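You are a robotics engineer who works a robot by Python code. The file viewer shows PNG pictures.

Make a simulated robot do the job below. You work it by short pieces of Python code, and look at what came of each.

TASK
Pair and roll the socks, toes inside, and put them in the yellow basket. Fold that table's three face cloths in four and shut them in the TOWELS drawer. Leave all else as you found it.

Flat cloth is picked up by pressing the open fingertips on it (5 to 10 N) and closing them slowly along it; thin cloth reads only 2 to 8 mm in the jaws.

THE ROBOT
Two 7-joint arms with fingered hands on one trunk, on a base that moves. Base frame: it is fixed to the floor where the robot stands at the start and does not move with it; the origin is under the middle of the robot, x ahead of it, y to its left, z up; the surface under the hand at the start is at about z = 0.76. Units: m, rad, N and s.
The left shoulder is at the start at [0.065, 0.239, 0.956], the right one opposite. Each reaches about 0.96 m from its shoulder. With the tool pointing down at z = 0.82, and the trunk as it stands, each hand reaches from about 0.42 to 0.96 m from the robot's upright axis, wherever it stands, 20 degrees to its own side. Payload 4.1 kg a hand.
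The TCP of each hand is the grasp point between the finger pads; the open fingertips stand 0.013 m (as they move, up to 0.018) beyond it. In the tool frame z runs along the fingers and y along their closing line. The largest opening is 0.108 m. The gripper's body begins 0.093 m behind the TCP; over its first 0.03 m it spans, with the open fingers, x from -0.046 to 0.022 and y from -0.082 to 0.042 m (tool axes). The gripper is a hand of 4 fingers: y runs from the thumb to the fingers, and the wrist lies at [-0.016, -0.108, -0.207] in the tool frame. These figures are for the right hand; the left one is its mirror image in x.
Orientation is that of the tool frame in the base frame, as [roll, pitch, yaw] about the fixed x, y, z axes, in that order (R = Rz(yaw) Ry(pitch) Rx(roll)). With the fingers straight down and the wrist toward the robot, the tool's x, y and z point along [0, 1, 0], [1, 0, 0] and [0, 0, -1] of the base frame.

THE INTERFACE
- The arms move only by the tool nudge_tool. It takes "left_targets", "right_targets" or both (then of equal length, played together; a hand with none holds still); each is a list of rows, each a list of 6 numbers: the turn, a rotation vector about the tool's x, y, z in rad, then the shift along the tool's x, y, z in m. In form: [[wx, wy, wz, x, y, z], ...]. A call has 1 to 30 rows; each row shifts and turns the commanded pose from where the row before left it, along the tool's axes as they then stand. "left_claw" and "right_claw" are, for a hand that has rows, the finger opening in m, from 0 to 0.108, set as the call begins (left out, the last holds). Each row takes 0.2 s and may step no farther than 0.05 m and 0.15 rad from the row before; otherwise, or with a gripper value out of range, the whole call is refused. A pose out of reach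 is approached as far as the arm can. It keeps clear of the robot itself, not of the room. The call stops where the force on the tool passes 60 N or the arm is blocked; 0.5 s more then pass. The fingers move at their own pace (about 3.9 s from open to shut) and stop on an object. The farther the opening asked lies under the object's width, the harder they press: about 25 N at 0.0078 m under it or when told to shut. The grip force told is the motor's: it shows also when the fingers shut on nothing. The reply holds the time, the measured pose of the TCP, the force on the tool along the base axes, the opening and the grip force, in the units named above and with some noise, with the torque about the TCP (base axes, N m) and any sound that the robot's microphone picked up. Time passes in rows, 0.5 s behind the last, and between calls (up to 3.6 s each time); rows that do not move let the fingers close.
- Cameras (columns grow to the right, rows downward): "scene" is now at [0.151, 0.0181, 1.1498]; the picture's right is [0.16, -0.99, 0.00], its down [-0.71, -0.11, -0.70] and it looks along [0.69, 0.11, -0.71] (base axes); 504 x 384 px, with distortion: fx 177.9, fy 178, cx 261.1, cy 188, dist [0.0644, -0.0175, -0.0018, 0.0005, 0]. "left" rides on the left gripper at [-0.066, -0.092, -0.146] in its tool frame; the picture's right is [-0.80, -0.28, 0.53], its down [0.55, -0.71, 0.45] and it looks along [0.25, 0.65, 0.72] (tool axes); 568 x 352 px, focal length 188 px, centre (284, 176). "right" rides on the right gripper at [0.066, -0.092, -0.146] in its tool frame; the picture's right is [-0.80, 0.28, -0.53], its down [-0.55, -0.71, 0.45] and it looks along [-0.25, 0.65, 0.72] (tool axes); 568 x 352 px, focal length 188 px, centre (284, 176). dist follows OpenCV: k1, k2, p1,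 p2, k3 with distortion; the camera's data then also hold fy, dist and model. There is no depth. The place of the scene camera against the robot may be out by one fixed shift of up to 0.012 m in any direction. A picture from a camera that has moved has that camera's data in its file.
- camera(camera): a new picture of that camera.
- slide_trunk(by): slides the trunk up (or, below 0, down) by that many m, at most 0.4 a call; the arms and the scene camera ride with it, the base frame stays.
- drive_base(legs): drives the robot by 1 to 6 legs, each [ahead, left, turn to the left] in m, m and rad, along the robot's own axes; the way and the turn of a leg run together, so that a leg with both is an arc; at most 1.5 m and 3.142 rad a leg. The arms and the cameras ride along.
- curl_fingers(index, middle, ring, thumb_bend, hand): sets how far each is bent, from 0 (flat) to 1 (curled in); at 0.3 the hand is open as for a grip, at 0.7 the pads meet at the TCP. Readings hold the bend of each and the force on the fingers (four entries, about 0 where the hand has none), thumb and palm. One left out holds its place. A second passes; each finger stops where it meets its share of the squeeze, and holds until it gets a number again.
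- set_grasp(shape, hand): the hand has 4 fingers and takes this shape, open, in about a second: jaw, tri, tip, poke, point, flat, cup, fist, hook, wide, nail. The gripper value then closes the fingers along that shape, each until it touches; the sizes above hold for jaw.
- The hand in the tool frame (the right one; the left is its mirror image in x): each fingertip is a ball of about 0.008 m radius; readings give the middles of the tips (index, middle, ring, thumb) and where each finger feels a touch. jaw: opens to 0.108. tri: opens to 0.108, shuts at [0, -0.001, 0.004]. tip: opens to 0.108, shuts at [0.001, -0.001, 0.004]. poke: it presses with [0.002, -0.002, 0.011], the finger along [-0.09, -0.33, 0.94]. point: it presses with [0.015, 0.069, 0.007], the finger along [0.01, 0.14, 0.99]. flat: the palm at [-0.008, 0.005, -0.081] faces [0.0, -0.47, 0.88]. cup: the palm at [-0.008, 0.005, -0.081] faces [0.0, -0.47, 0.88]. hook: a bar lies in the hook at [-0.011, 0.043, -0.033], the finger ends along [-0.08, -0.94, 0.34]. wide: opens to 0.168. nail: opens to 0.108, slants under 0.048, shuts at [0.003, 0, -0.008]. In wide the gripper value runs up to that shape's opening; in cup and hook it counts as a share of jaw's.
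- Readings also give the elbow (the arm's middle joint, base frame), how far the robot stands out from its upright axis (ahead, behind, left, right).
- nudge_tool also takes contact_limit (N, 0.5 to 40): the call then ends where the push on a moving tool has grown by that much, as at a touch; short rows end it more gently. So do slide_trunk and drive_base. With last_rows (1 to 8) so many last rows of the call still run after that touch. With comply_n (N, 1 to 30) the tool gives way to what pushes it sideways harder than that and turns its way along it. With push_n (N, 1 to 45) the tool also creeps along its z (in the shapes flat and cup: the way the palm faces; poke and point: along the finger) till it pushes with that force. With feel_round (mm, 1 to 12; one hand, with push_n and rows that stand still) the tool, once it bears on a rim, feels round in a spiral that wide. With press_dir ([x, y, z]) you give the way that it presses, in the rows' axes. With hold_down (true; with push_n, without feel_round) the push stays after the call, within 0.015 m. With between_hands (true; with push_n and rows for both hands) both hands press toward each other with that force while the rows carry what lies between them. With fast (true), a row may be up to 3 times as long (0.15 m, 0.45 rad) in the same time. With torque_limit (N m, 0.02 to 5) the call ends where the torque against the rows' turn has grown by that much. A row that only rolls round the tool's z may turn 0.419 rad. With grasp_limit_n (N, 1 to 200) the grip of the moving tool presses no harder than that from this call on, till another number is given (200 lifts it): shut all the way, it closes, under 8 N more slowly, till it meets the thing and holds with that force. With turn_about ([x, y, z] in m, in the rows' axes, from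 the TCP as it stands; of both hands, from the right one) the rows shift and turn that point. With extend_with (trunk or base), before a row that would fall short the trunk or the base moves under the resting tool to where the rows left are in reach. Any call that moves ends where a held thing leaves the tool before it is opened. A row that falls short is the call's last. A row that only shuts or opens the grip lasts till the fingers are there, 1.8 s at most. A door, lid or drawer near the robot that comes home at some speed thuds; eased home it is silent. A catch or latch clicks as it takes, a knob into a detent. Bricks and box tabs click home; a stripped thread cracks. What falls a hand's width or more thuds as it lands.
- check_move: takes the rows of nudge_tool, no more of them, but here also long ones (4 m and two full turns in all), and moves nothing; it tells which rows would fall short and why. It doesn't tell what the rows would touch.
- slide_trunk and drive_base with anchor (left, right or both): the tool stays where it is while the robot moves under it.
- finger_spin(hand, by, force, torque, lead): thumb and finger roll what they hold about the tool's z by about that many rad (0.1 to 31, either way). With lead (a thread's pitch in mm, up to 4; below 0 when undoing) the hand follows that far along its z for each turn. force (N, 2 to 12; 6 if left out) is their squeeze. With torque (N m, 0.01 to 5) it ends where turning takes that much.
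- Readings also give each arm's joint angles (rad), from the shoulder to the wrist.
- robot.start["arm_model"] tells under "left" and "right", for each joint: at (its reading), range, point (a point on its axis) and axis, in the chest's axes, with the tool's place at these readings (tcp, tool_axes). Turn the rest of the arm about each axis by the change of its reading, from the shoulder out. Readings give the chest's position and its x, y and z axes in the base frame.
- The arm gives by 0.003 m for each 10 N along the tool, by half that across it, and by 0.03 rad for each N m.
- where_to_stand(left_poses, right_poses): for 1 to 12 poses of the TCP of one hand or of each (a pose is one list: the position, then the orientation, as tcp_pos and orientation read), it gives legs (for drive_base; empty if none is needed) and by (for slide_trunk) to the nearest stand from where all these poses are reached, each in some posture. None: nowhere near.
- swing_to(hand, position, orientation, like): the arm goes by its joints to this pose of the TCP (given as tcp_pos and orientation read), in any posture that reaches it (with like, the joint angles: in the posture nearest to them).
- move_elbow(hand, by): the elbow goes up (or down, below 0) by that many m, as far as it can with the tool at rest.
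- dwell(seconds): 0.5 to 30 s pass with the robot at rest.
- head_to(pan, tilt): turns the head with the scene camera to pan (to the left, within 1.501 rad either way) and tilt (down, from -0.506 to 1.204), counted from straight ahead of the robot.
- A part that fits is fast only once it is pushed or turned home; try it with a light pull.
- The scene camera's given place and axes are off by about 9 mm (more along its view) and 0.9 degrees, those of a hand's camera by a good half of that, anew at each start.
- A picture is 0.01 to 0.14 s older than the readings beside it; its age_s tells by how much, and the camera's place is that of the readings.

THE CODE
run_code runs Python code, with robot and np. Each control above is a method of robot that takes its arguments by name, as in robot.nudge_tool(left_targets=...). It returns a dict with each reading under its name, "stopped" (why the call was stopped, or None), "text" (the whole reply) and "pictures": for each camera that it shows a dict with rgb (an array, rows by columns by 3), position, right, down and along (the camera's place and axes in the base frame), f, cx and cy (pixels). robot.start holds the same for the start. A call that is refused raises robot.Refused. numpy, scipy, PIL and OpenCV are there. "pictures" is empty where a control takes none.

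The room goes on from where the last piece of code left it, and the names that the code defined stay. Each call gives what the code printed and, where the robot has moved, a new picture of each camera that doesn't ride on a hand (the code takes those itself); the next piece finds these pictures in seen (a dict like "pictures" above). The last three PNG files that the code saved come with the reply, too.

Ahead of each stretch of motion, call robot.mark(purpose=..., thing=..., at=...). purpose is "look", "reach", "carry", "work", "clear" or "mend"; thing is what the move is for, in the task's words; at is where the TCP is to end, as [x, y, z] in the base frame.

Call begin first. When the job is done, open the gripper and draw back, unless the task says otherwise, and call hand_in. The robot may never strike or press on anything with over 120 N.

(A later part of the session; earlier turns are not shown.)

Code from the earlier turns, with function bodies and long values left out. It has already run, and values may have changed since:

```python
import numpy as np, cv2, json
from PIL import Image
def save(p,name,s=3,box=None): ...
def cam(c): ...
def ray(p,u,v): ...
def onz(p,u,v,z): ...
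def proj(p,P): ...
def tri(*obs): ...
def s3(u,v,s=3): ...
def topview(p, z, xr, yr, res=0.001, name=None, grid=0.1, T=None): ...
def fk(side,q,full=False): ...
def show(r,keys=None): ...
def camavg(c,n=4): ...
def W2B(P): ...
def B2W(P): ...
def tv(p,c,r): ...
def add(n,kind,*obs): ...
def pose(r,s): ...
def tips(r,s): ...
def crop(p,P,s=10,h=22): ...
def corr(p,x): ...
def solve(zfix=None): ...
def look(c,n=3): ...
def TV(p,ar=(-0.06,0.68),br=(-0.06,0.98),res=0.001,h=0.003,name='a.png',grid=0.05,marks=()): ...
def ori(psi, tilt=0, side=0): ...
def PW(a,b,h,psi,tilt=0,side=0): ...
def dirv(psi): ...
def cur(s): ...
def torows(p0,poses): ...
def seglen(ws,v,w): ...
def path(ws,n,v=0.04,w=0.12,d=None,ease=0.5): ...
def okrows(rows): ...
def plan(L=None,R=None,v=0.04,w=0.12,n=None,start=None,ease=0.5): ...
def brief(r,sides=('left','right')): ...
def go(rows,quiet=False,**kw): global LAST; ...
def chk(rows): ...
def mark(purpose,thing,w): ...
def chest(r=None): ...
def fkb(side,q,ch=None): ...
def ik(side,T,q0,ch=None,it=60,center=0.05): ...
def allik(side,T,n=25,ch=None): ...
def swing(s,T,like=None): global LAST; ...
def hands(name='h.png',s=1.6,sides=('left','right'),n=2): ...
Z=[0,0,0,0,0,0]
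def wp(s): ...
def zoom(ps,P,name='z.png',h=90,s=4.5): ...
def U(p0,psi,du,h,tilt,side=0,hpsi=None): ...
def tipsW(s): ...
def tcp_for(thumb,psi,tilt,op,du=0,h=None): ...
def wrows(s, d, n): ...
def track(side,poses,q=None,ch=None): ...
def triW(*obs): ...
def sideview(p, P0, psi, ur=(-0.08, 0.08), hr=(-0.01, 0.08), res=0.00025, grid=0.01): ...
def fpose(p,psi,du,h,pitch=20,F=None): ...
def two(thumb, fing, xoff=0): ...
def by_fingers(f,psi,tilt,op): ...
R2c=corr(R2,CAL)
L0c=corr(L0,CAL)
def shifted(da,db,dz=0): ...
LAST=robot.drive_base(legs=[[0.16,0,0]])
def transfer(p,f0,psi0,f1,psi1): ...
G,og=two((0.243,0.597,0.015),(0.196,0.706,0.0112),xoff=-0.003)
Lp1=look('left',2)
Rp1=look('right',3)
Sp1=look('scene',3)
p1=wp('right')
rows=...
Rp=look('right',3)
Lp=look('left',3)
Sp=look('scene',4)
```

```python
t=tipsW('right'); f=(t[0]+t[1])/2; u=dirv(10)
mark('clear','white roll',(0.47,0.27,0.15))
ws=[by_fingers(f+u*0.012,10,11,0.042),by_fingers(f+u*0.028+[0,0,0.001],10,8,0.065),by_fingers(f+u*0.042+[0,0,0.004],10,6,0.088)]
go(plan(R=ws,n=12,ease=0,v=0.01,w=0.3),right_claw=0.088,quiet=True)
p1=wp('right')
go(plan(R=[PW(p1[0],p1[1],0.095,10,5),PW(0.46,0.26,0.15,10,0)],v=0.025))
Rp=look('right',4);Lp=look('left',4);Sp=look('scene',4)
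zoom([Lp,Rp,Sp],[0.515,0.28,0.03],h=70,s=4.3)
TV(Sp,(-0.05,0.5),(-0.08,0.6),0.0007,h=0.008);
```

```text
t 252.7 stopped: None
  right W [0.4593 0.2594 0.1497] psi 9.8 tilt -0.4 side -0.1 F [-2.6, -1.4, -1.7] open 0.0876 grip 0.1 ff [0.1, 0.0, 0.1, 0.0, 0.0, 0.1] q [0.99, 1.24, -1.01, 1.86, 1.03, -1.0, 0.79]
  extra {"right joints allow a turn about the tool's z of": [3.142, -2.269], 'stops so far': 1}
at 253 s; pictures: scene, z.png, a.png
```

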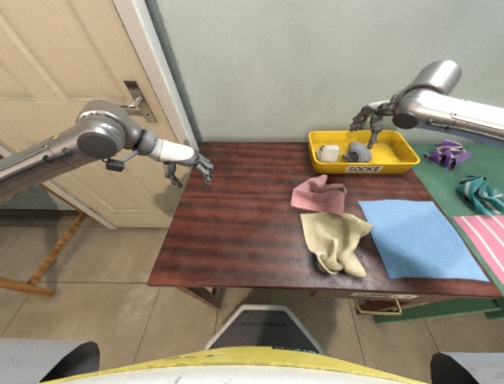

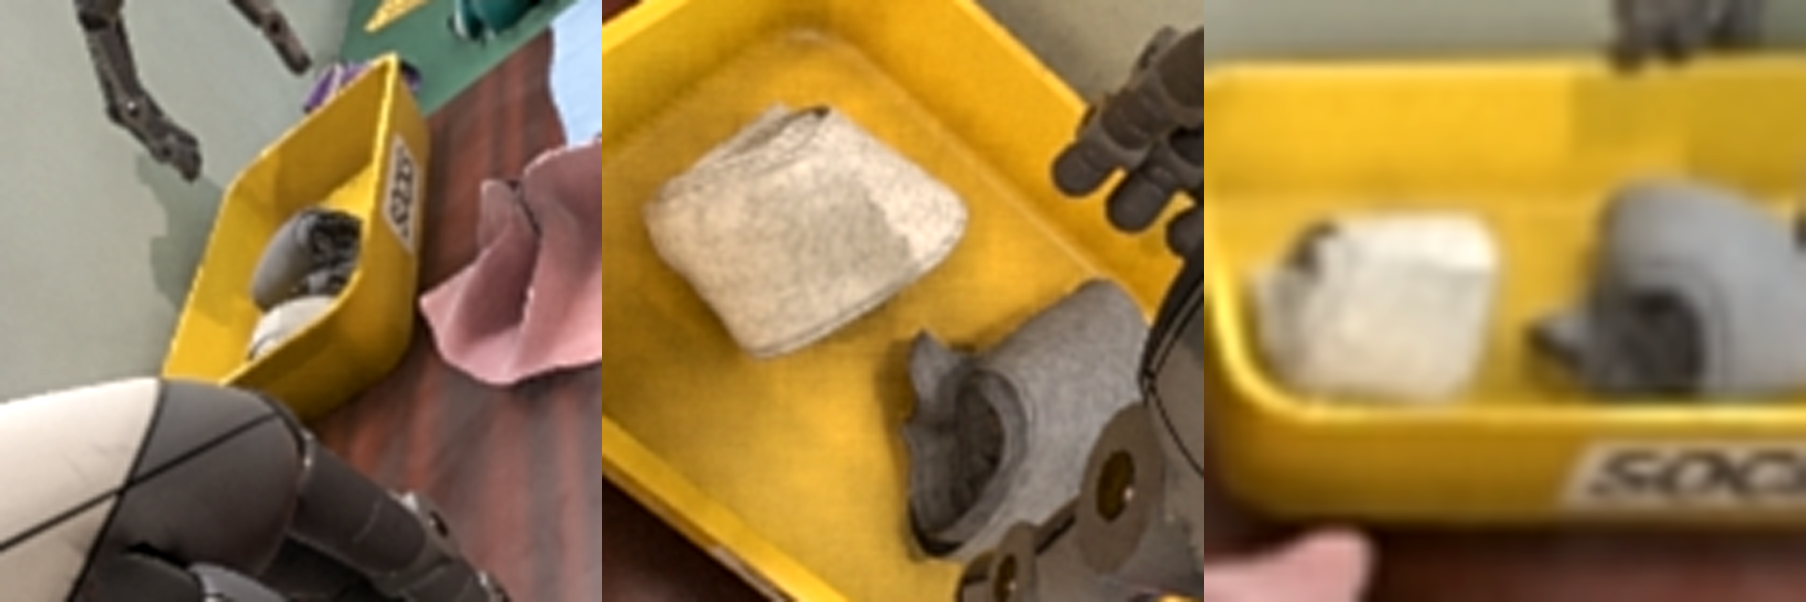

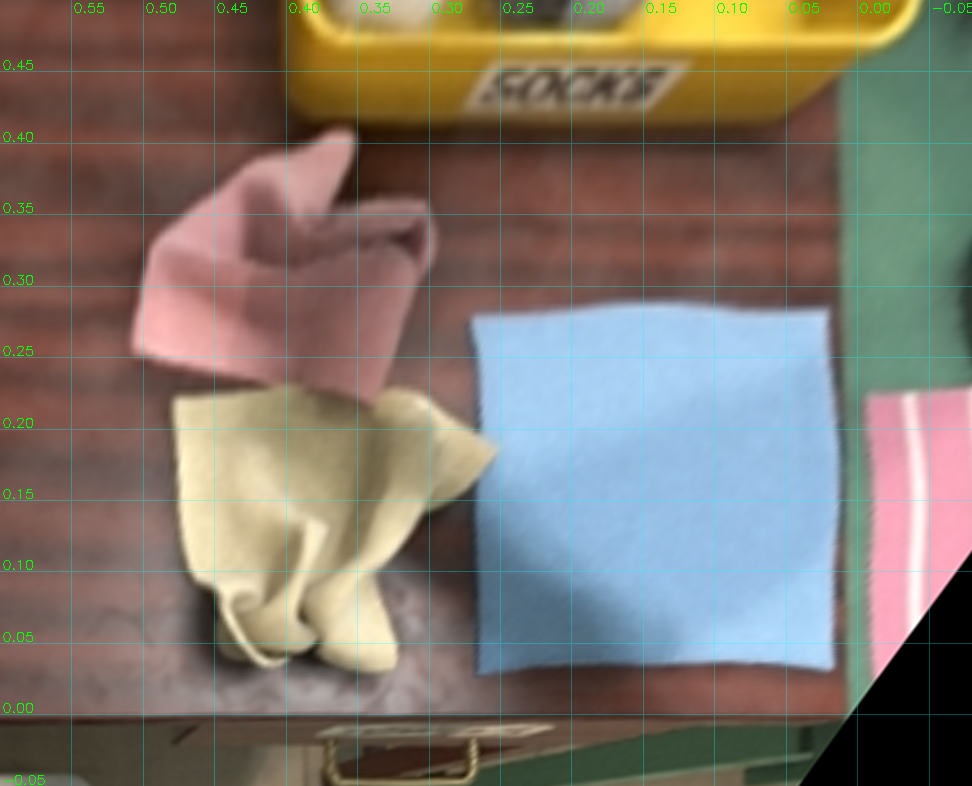

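```python
Rp=look('right',6);Lp=look('left',6);Sp=look('scene',8)
Cp=np.array([0.31,0.41,0.015]);Cy=np.array([0.13,0.38,0.015])
zoom([Lp,Sp,R2c],Cp,'z.png',h=75,s=4)
zoom([Lp,Sp,L0c],Cy,'z1.png',h=100,s=3)
save(Rp,'z2.png',2.5)
```

```text
at 253 s; pictures: z.png, z1.png, z2.png
```

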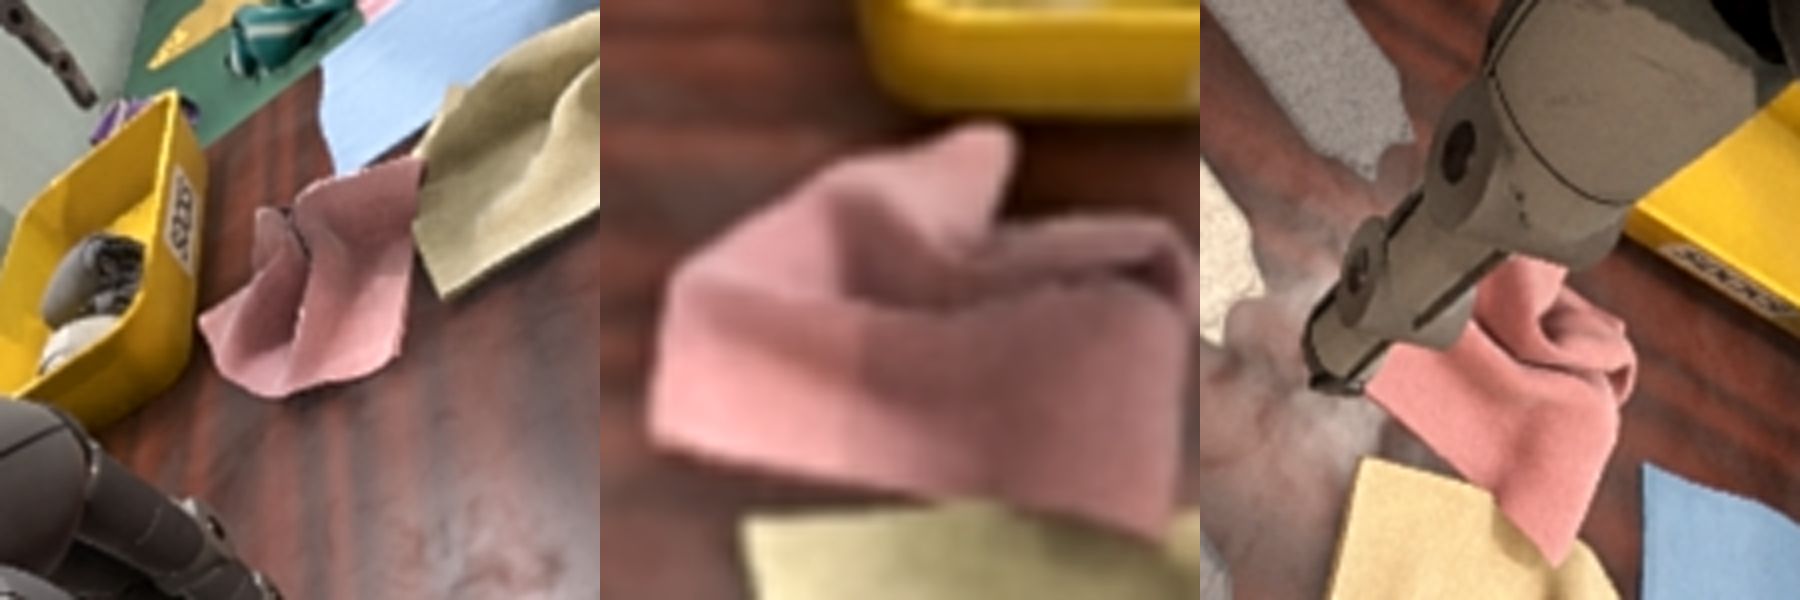

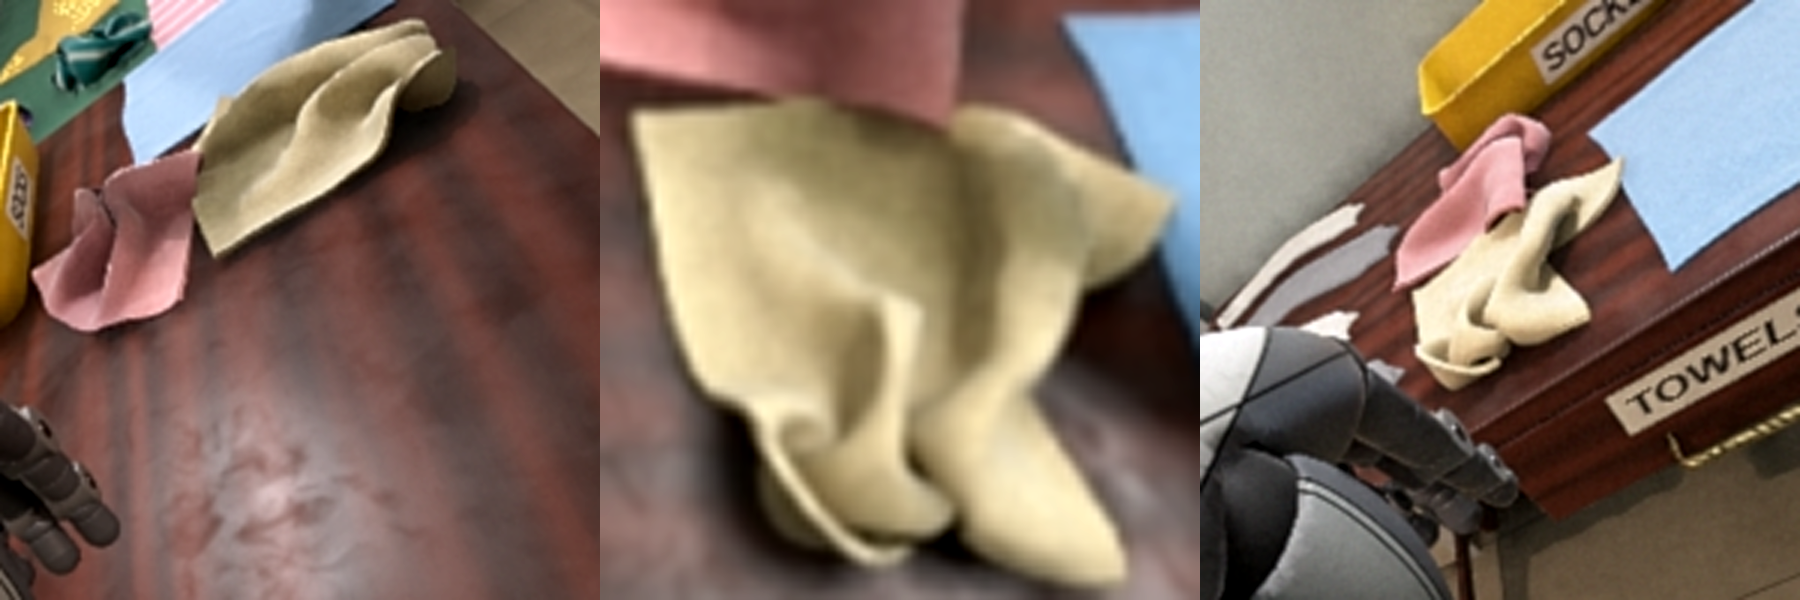

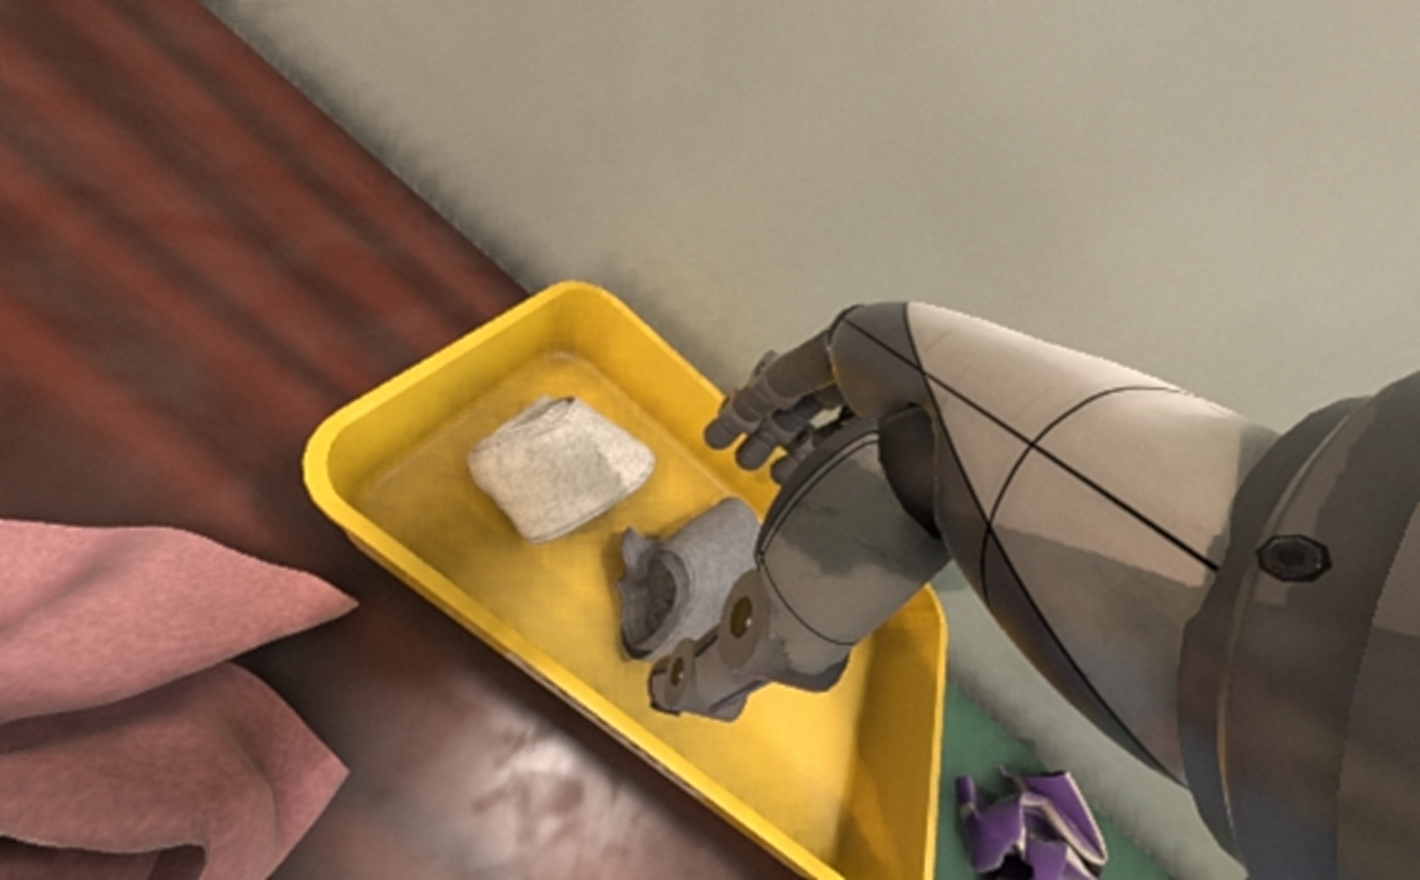

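```python
mark('reach','pink face cloth',(0.235,0.355,0.03))
rows=plan(L=[PW(0.245,0.66,0.115,-62),PW(0.235,0.555,0.075,-55)],R=[PW(0.31,0.27,0.14,18),PW(0.205,0.305,0.095,28)],v=0.03)
chk(rows);go(rows,left_claw=0.03,right_claw=0.03)
Rp=look('right',5);Lp=look('left',5);Sp=look('scene',5)
zoom([Lp,Rp],[0.27,0.42,0.015],h=110,s=4)
zoom([Lp,Rp],[0.255,0.5,0.01],'z1.png',h=35,s=10)
```

```text
10 rows: every row is in reach
left fingertips at the last pose, as now bent (base frame): [[0.937, 0.59, 0.847], [0.954, 0.599, 0.849], [0.97, 0.606, 0.853], [0.914, 0.668, 0.85]]
right fingertips at the last pose, as now bent (base frame): [[0.903, 0.413, 0.87], [0.908, 0.396, 0.87], [0.914, 0.38, 0.874], [0.808, 0.367, 0.871]]
t 256.4 stopped: None
  left W [0.2368 0.5556 0.0739] psi -54.7 tilt 0.2 side 0.3 F [0.0, -0.1, -2.0] open 0.0287 grip 0.0 ff [0.0, 0.0, 0.1, 0.0, 0.0, 0.0] q [0.79, 0.5, -1.03, 2.26, 0.64, -1.44, 0.63]
  right W [0.2043 0.3052 0.0948] psi 28.0 tilt 0.0 side 0.3 F [-0.2, -1.5, -1.6] open 0.0299 grip 0.1 ff [0.1, 0.1, 0.1, 0.0, 0.0, 0.1] q [1.34, 1.69, -2.01, 2.52, 0.31, -0.58, 1.3]
  extra {"left joints allow a turn about the tool's z of": [4.014, -0.873], "right joints allow a turn about the tool's z of": [0.175, -0.349], 'stops so far': 1}
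at 256 s; pictures: scene, z.png, z1.png
```

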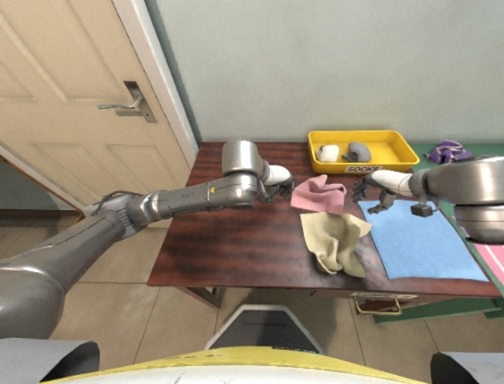

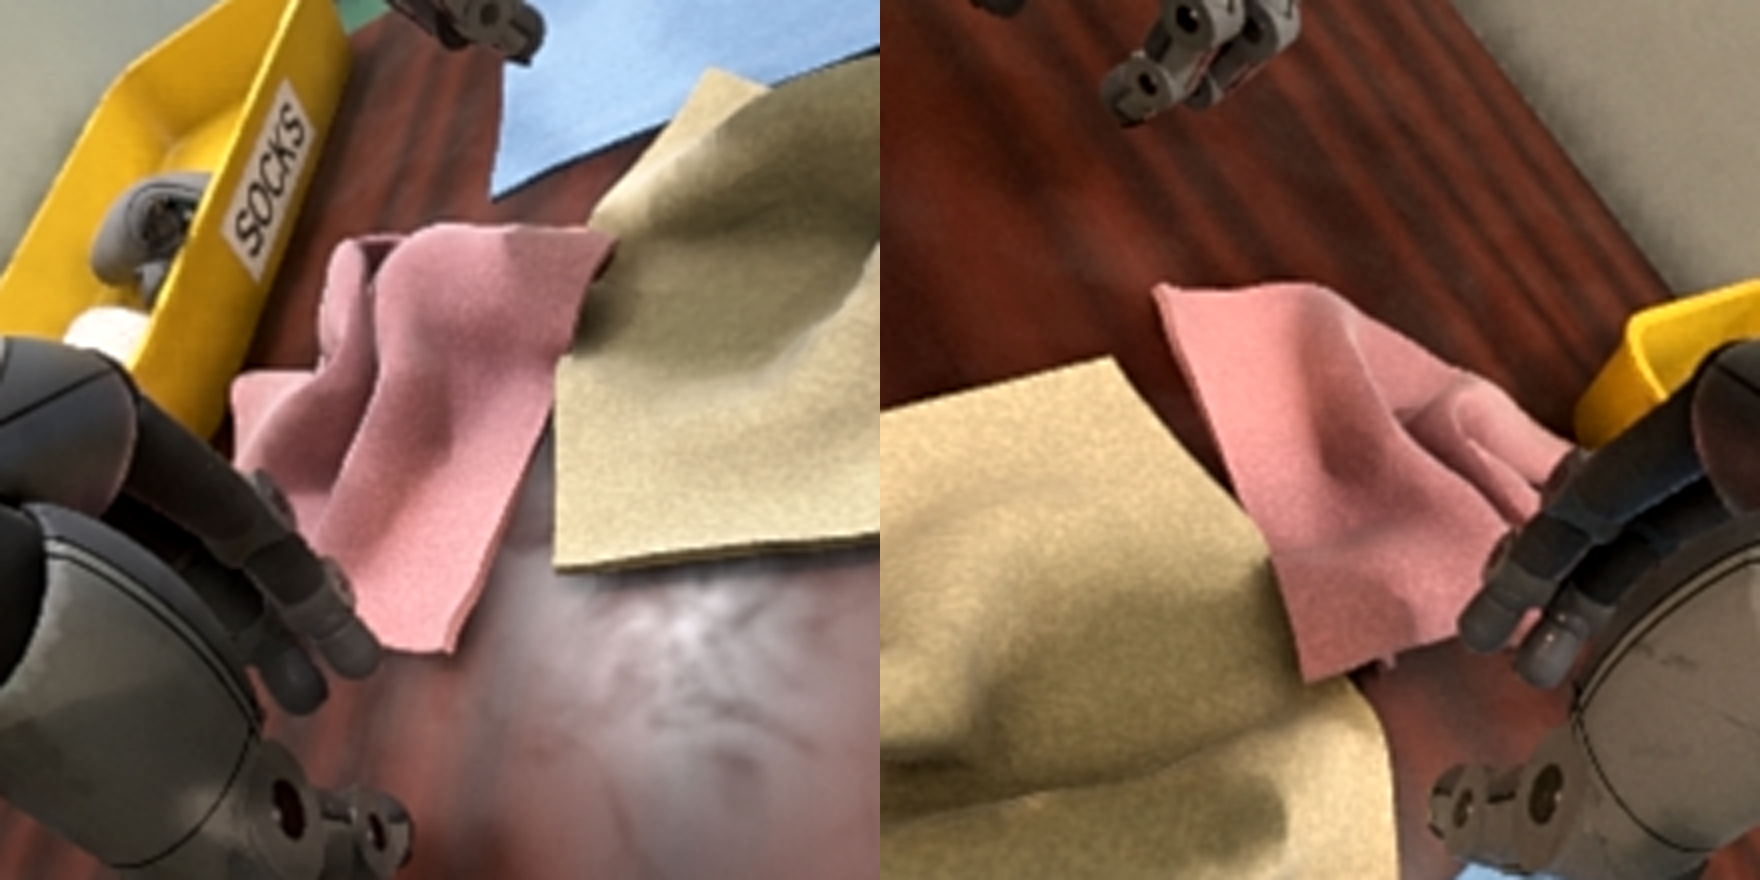

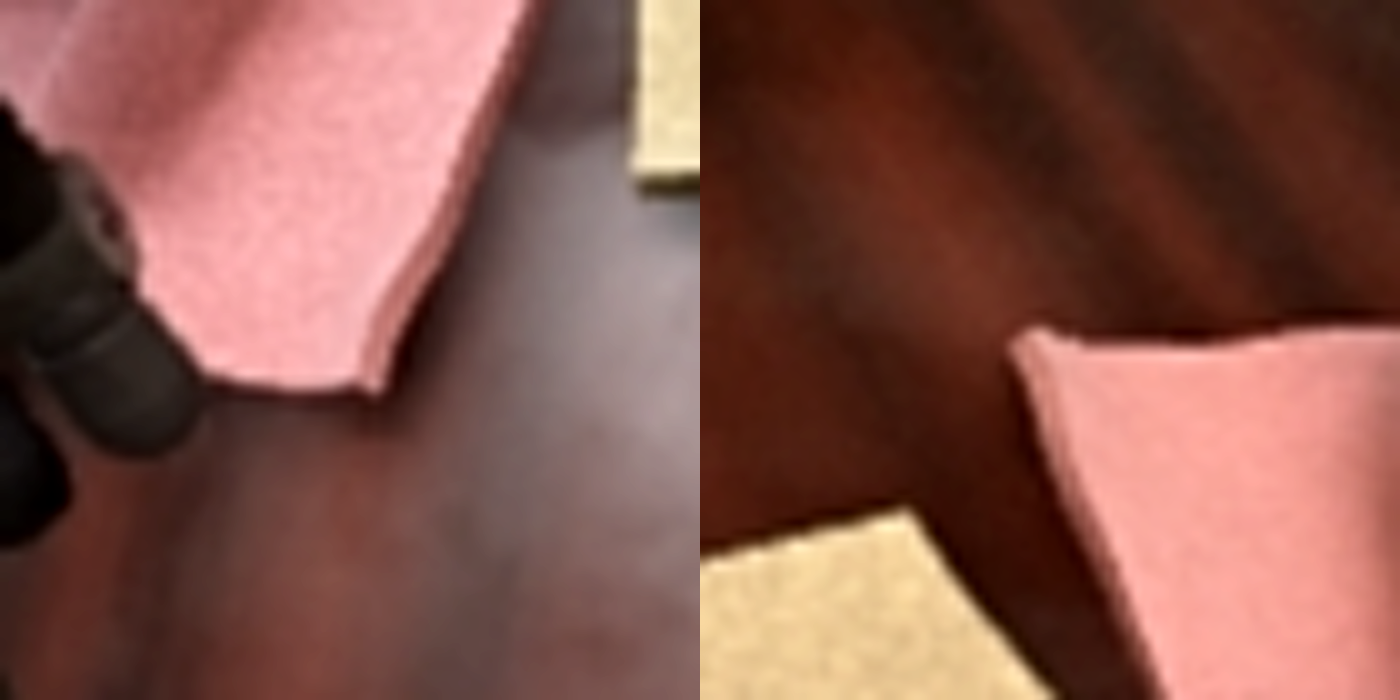

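```python
def zpix(p,P,x,y,h,s):
    hh=h if p['name']!='scene' else int(h/2.5)
    c=proj(p,W2B(P))[0].round().astype(int); c=np.clip(c,hh,[p['rgb'].shape[1]-hh,p['rgb'].shape[0]-hh]); k=h*s/hh
    return (p,c[0]-hh+(x+.5)/k-.5,c[1]-hh+(y+.5)/k-.5)
P_=[0.27,0.42,0.015]
def zz(l,r): return triW(zpix(Lp,P_,*l,110,4),zpix(Rp,P_,r[0]-880,r[1],110,4))
print('pink nr',zz((615,234),(1305,681)))
print('pink nl',zz((452,652),(1155,287)))
print('cross w/ yellow',zz((557,358),(1240,505)),zz((572,352),(1270,555)))
print('yellow fl',zz((556,567),(1112,356)))
print('pink hump',zz((435,224),(1470,632)))
mk=[]
Image.fromarray(np.hstack([TV(p,(0.14,0.42),(0.24,0.54),0.0005,h=0.015,name=None) for p in(Lp,Rp,Sp)])).save('a.png')
```

```text
pink nr (array([0.2079, 0.3426, 0.0213]), [0.0014, 0.0014])
pink nl (array([0.2513, 0.5045, 0.0096]), [0.0005, 0.0005])
cross w/ yellow (array([0.2207, 0.4028, 0.0266]), [0.0012, 0.0012]) (array([0.2241, 0.387 , 0.0136]), [0.0012, 0.0012])
yellow fl (array([0.2186, 0.4764, 0.0121]), [0.0006, 0.0006])
pink hump (array([0.2716, 0.3264, 0.0352]), [0.0088, 0.0088])
at 256 s; pictures: a.png
```

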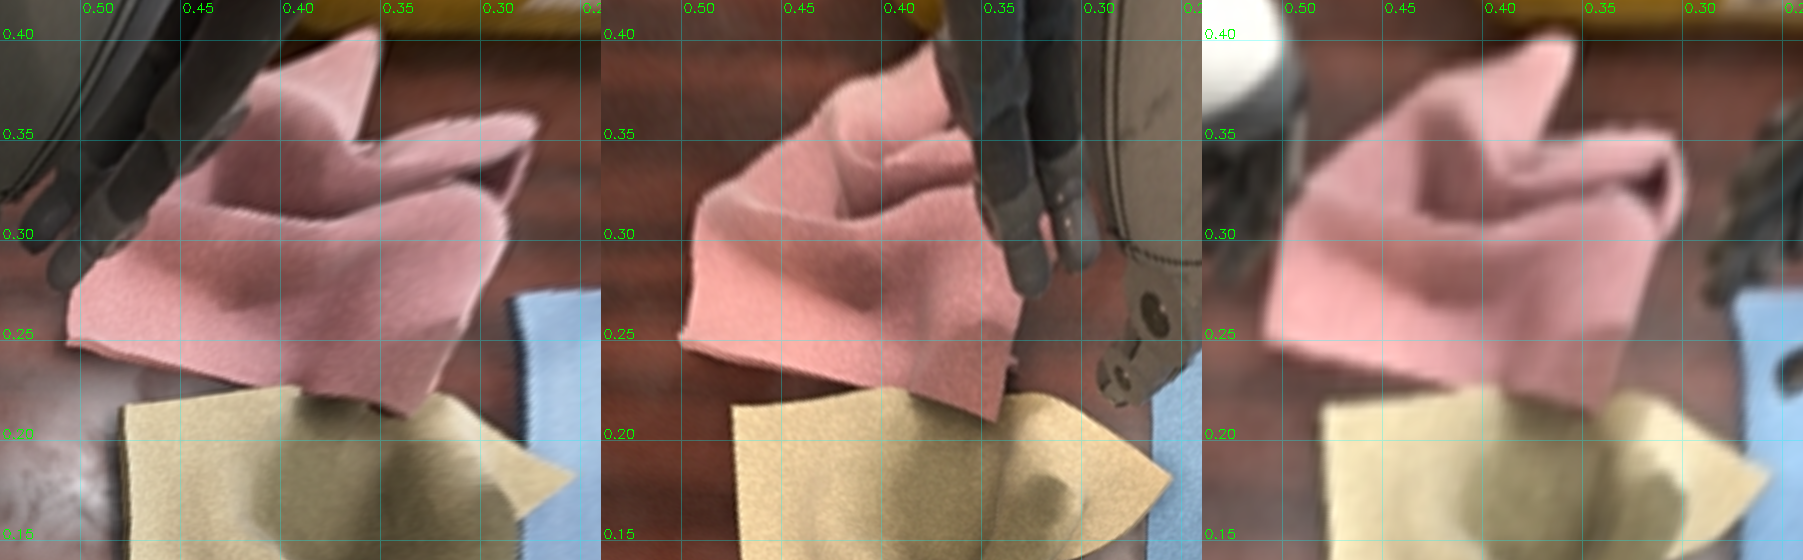

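```python
LAST=robot.drive_base(legs=[[-0.13,0,0]],anchor='both'); brief(LAST); print(B2W(chest()[0]))
cn=np.array([0.2513,0.5045,0]); psi=-55
c0=cn+dirv(psi)*0.030
mark('reach','pink face cloth',c0+[0,0,0.013])
go(plan(L=[PW(c0[0],c0[1]+0.003,0.05,psi),PW(c0[0],c0[1],0.02,psi,-1)],v=0.014),quiet=True)
go(dict(left_targets=[Z]*6),push_n=6); print(tipsW('left').round(3))
Lp1=look('left',3);Rp1=look('right',3)
zoom([Lp1,Rp1],c0,'z1.png',h=60,s=6)
```

```text
t 260.0 stopped: None
  left W [0.2361 0.5551 0.0732] psi -54.8 tilt 0.2 side 0.3 F [-1.0, 0.6, -0.7] open 0.0287 grip 0.0 ff [0.0, 0.0, 0.0, 0.1, 0.0, 0.1] q [0.92, 0.48, -0.95, 1.88, 0.83, -1.25, 0.39]
  right W [0.2039 0.305  0.0948] psi 28.0 tilt 0.0 side 0.3 F [-1.2, -3.0, 0.1] open 0.0299 grip 0.0 ff [0.0, 0.0, 0.0, 0.1, 0.0, 0.1] q [1.51, 1.45, -2.01, 2.18, 0.65, -0.46, 1.15]
  extra {'stops so far': 1}
[-0.37416082  0.59682039  0.3762    ]
t 263.5 stopped: None
  left W [0.2691 0.4795 0.0161] psi -54.8 tilt -1.1 side 0.2 F [0.6, 1.0, 5.9] open 0.0296 grip 0.1 ff [0.0, 0.1, 0.0, 0.0, 0.0, 0.0] q [0.95, 0.28, -1.02, 1.56, 0.75, -1.09, 0.34]
  extra {'left_mean force': [0.69, 0.57, 3.97], 'right_mean force': [-1.12, -2.65, 0.12], "left joints allow a turn about the tool's z of": [1.396, -1.745], 'stops so far': 1}
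[[0.275 0.456 0.012]
 [0.29  0.467 0.013]
 [0.304 0.477 0.017]
 [0.255 0.5   0.013]]
at 264 s; pictures: scene, z1.png
```

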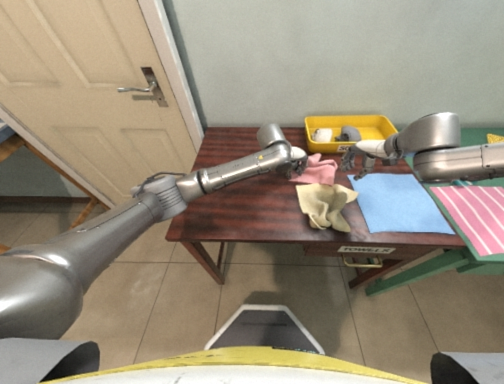

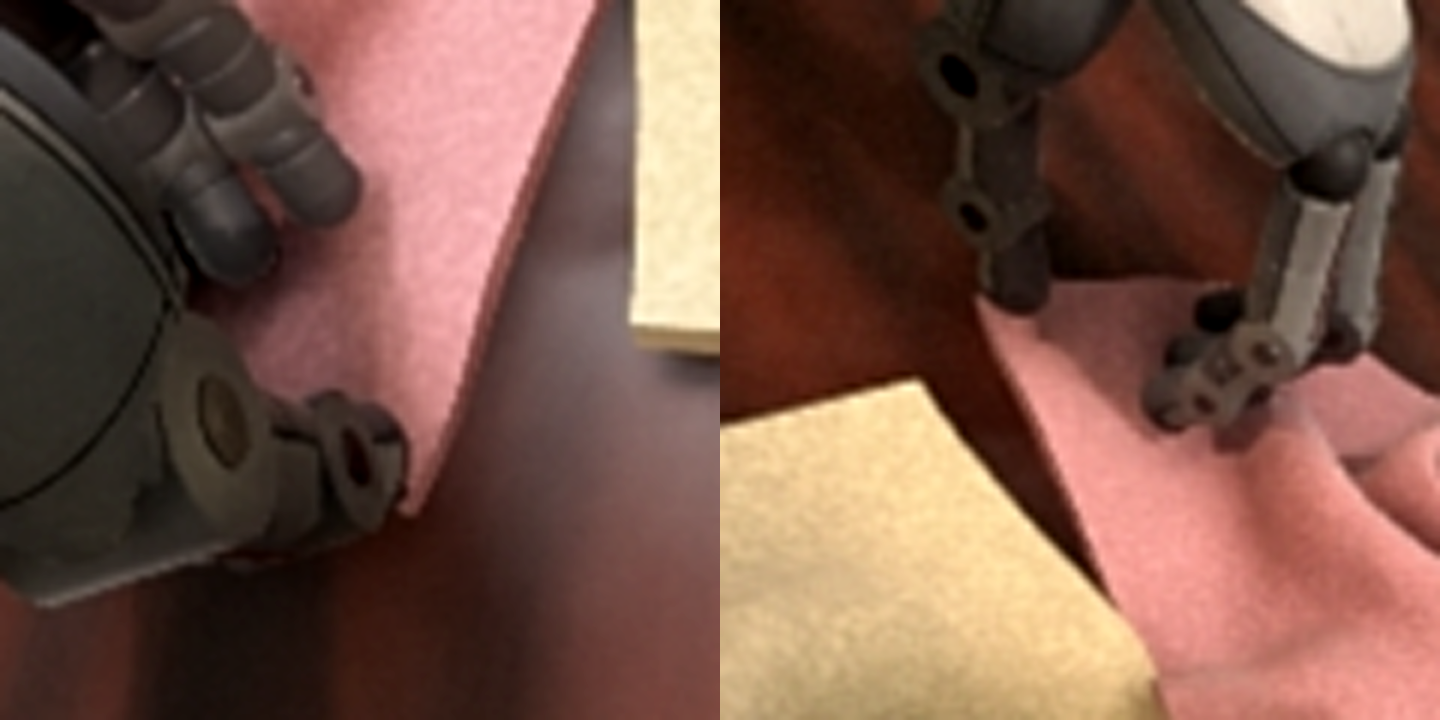

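```python
mark('work','pink face cloth',(0.28,0.72,0.2))
go(dict(left_targets=[[0,0,0,0,0.002,0]]*5+[Z]*3),push_n=6,left_claw=0,quiet=True); print(tipsW('left').round(3))
Lp1=look('left',2)
p1=wp('left')
rows=plan(L=[PW(p1[0],p1[1]+0.01,0.06,-55),PW(0.28,0.58,0.17,-52),PW(0.28,0.72,0.2,-50)],v=0.035)
chk(rows);go(rows)
Rp=look('right',3);Lp=look('left',3);Sp=look('scene',4)
zoom([Lp1,Lp],dict(left=p1),'z1.png',h=60,s=5)
zoom([Lp,Rp,Sp],[0.28,0.66,0.08],h=110,s=2.7)
```

```text
[[0.269 0.464 0.012]
 [0.282 0.479 0.015]
 [0.297 0.487 0.016]
 [0.272 0.471 0.014]]
10 rows: every row is in reach
left fingertips at the last pose, as now bent (base frame): [[0.993, 0.777, 0.972], [1.006, 0.793, 0.976], [1.022, 0.8, 0.976], [0.996, 0.787, 0.974]]
t 268.5 stopped: None
  left W [0.2814 0.7208 0.1979] psi -50.3 tilt 0.1 side -0.0 F [-0.5, -1.7, -0.7] open 0.0 grip 3.2 ff [0.0, 0.0, 0.1, 0.0, 0.1, 0.0] q [0.97, 0.79, -0.64, 1.94, 1.19, -1.38, 0.23]
  extra {"left joints allow a turn about the tool's z of": [3.142, -2.618], 'stops so far': 1}
at 269 s; pictures: scene, z1.png, z.png
```

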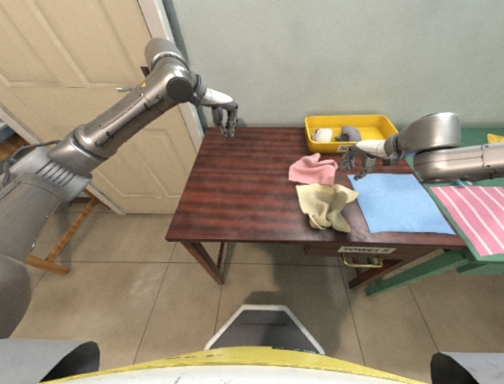

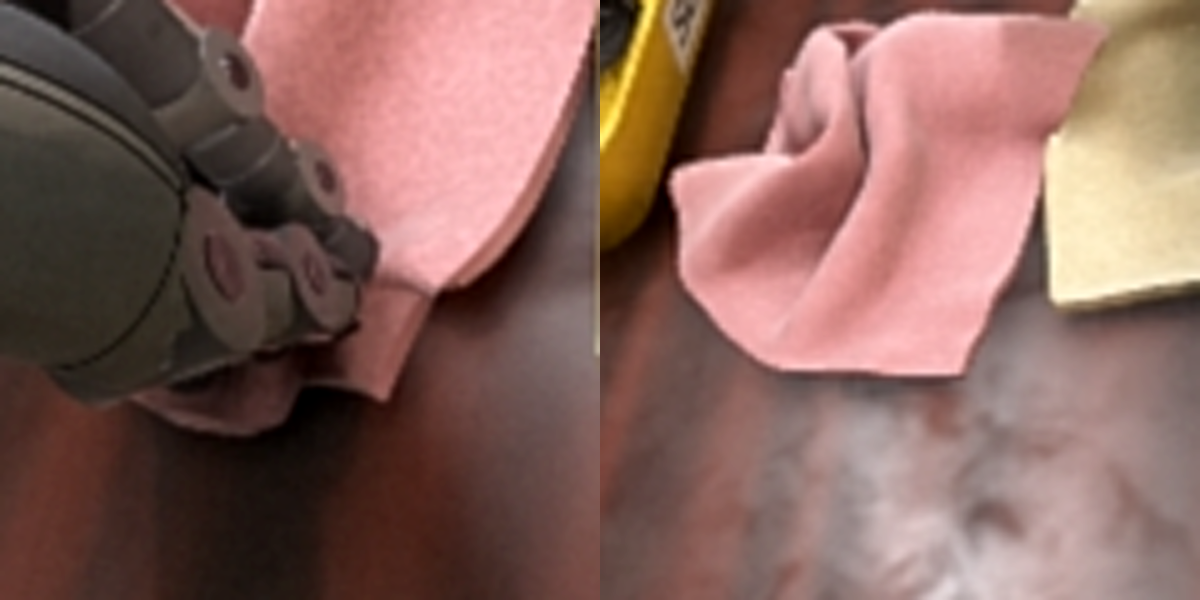

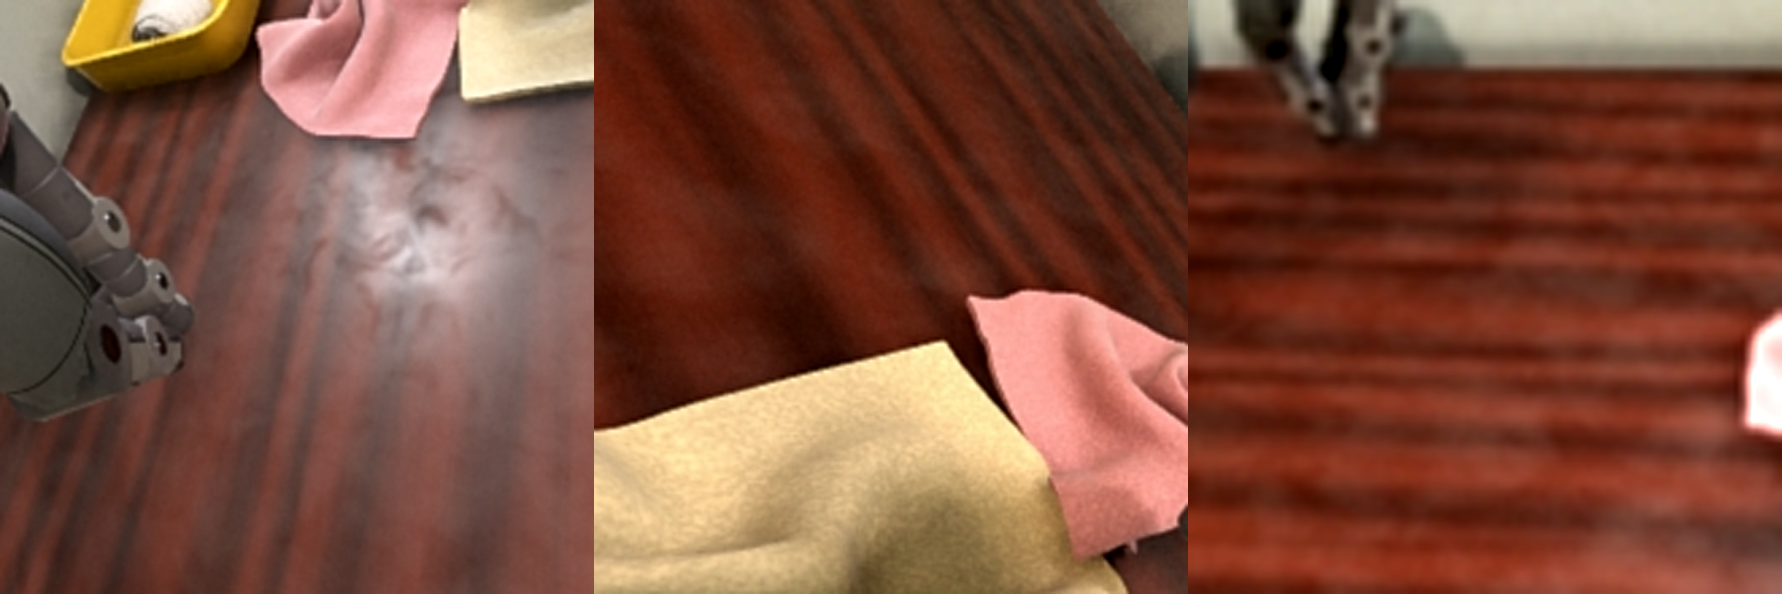

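```python
P_=[0.28,0.66,0.08]
X,e=triW(zpix(Lp,P_,416,137,110,2.7),zpix(Rp,P_,968-594,297,110,2.7)); print(X,e)
cn=np.array([X[0],X[1],0]); psi=-55
c0=cn+dirv(psi)*0.045
mark('mend','pink face cloth',c0+[0,0,0.013])
go(plan(L=[PW(c0[0],c0[1]+0.06,0.11,psi),PW(c0[0],c0[1]+0.003,0.05,psi,-2),PW(c0[0],c0[1],0.02,psi,-3)],v=0.03),left_claw=0.048,quiet=True)
go(dict(left_targets=[Z]*6),push_n=9); print(tipsW('left').round(4))
Lp1=look('left',3);Rp1=look('right',3)
go(dict(left_targets=[[0,0,0,0,0.0012,0]]*9+[Z]*3),push_n=9,left_claw=0); print(tipsW('left').round(4))
Lp=look('left',3);Rp=look('right',3)
zoom([Lp1,Rp1],c0,'z1.png',h=60,s=6);zoom([Lp,Rp],c0,h=60,s=6)
```

```text
[0.2481 0.5037 0.0083] [0.0, 0.0]
t 272.6 stopped: None
  left W [0.2741 0.4655 0.0172] psi -55.0 tilt -2.8 side 0.3 F [0.2, 0.5, 8.9] open 0.0481 grip 0.1 ff [0.0, 0.1, 0.0, 0.0, 0.0, 0.0] q [0.94, 0.25, -1.0, 1.53, 0.72, -1.07, 0.32]
  extra {'left_mean force': [0.43, -0.05, 6.64], 'right_mean force': [-0.75, -2.98, -0.36], "left joints allow a turn about the tool's z of": [1.396, -1.571], 'stops so far': 1}
[[0.2852 0.4351 0.0144]
 [0.3002 0.4459 0.015 ]
 [0.3154 0.4551 0.0196]
 [0.2585 0.4933 0.0124]]
t 275.5 stopped: None
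  left W [0.2806 0.4567 0.0169] psi -55.1 tilt -3.1 side 0.2 F [-0.1, 0.6, 7.3] open 0.0 grip 24.5 ff [0.0, 0.1, 0.0, 0.1, 0.0, 0.1] q [0.96, 0.22, -1.0, 1.48, 0.73, -1.05, 0.31]
  extra {'left_mean force': [-0.52, 0.32, 8.16], 'right_mean force': [-0.86, -2.8, -0.24], "left joints allow a turn about the tool's z of": [1.222, -1.571], 'stops so far': 1}
[[0.2748 0.4506 0.0132]
 [0.2891 0.4627 0.0157]
 [0.3033 0.4733 0.0177]
 [0.2758 0.4596 0.0146]]
at 276 s; pictures: scene, z1.png, z.png
```

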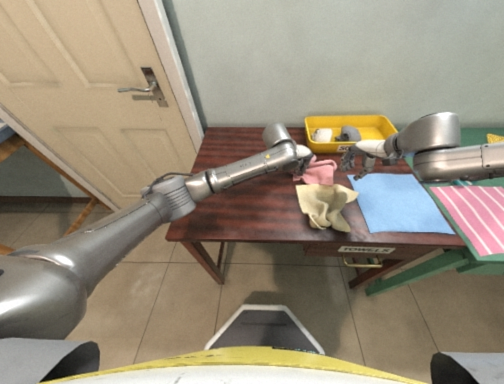

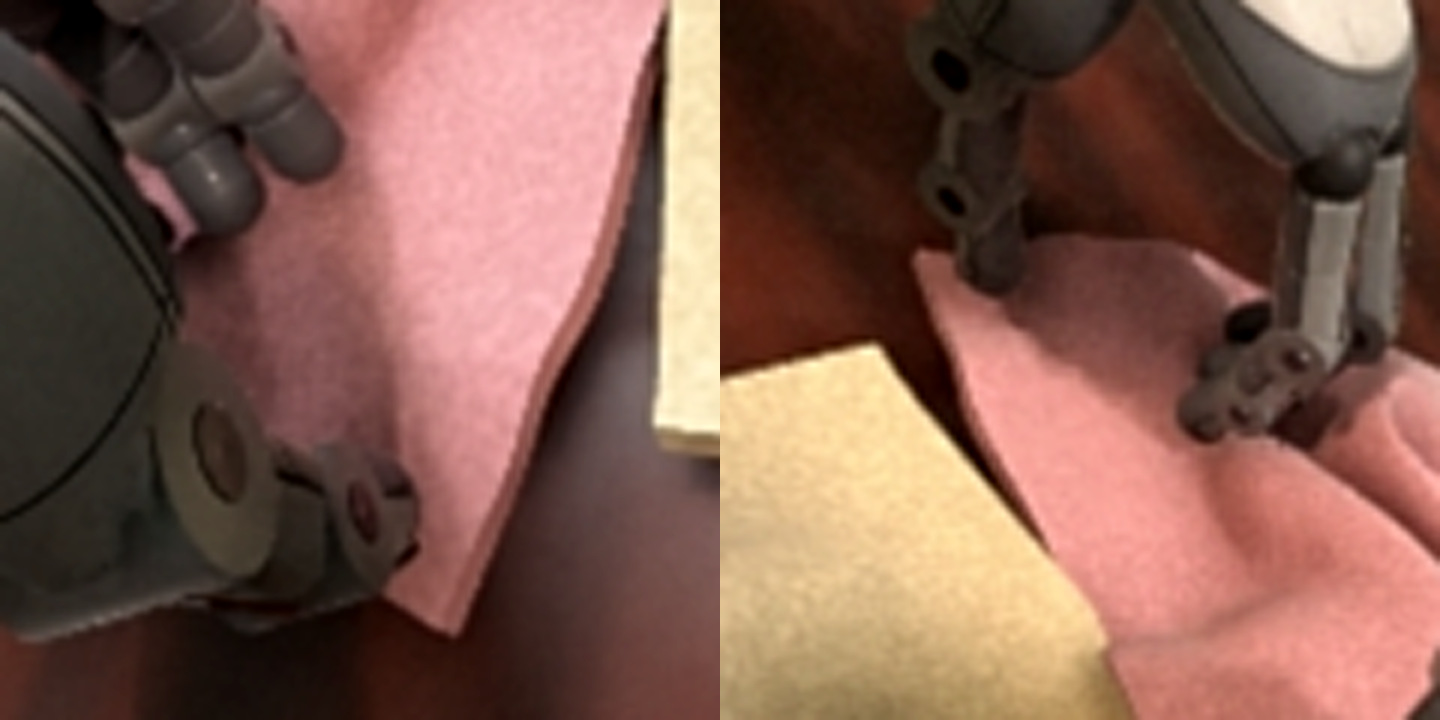

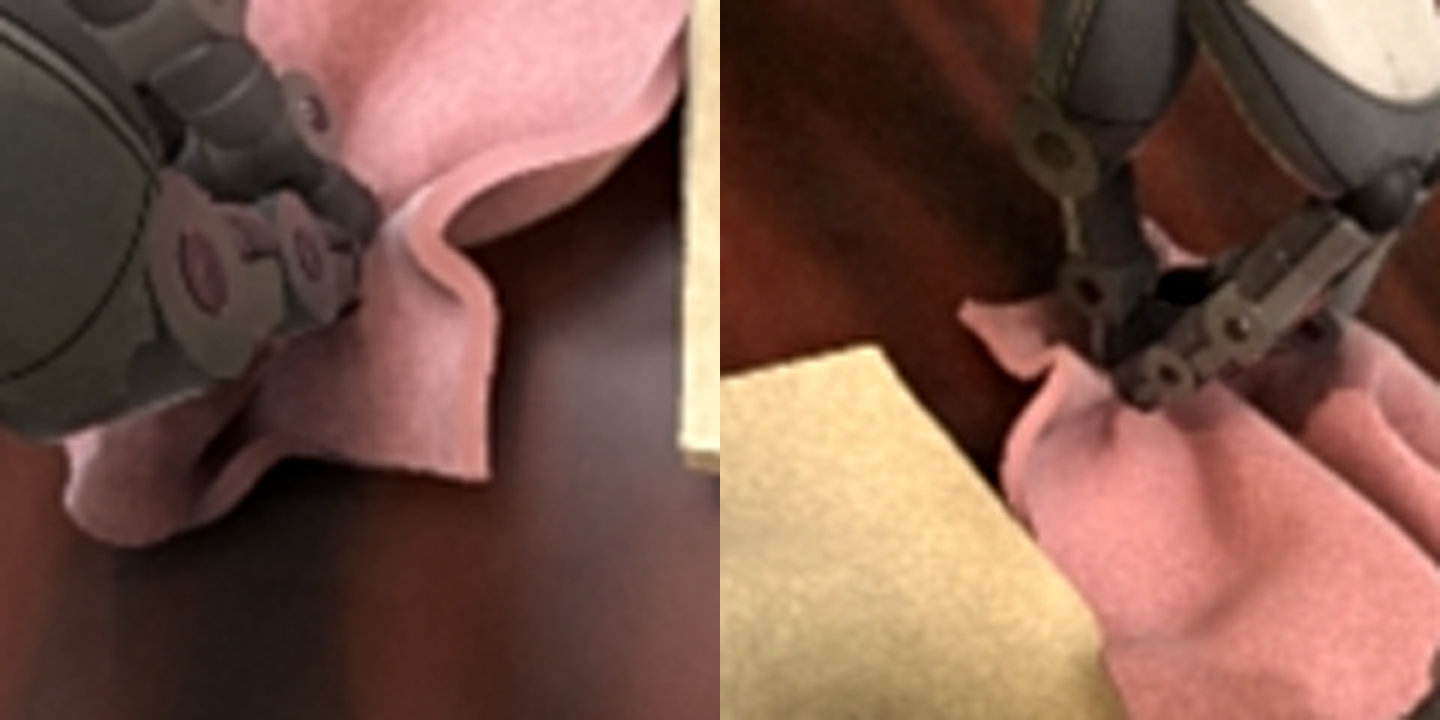

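```python
p1=wp('left')
go(plan(L=[PW(p1[0],p1[1]+0.008,0.055,-55)],v=0.012))
Lp1=look('left',2);Rp1=look('right',2)
zoom([Lp1,Rp1],wp('left'),'z1.png',h=70,s=4)
```

```text
t 276.8 stopped: None
  left W [0.2805 0.4646 0.0513] psi -54.7 tilt 0.2 side -0.5 F [0.4, -0.8, -0.4] open 0.0 grip 19.7 ff [0.1, 0.1, 0.1, 0.0, 0.0, 0.0] q [1.02, 0.24, -0.97, 1.52, 0.81, -1.16, 0.32]
  extra {"left joints allow a turn about the tool's z of": [1.222, -1.745], 'stops so far': 1}
at 277 s; pictures: scene, z1.png
```

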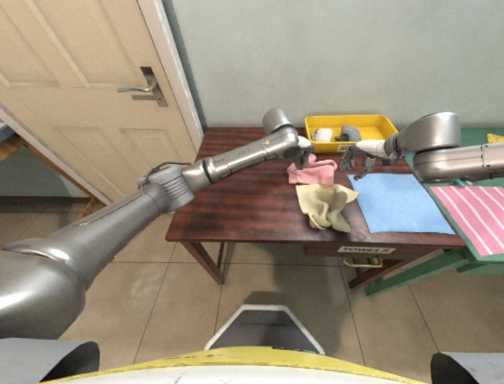

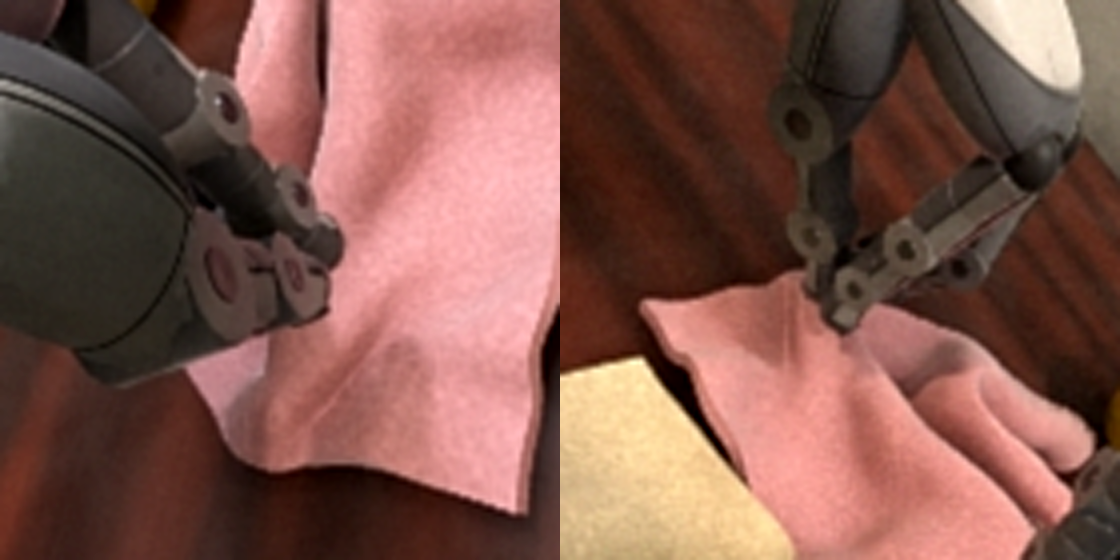

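```python
P_=wp('left')
X,e=triW(zpix(Lp1,P_,521,513,70,4),zpix(Rp1,P_,640-560,300,70,4)); print(X,e)
Sp=look('scene',3)
Image.fromarray(np.hstack([TV(p,(0.18,0.38),(0.36,0.56),0.0004,h=0.007,name=None,marks=[X]) for p in(Lp1,Rp1)])).save('a.png')
```

```text
[0.2319 0.5005 0.0109] [0.0007, 0.0007]
at 277 s; pictures: a.png
```

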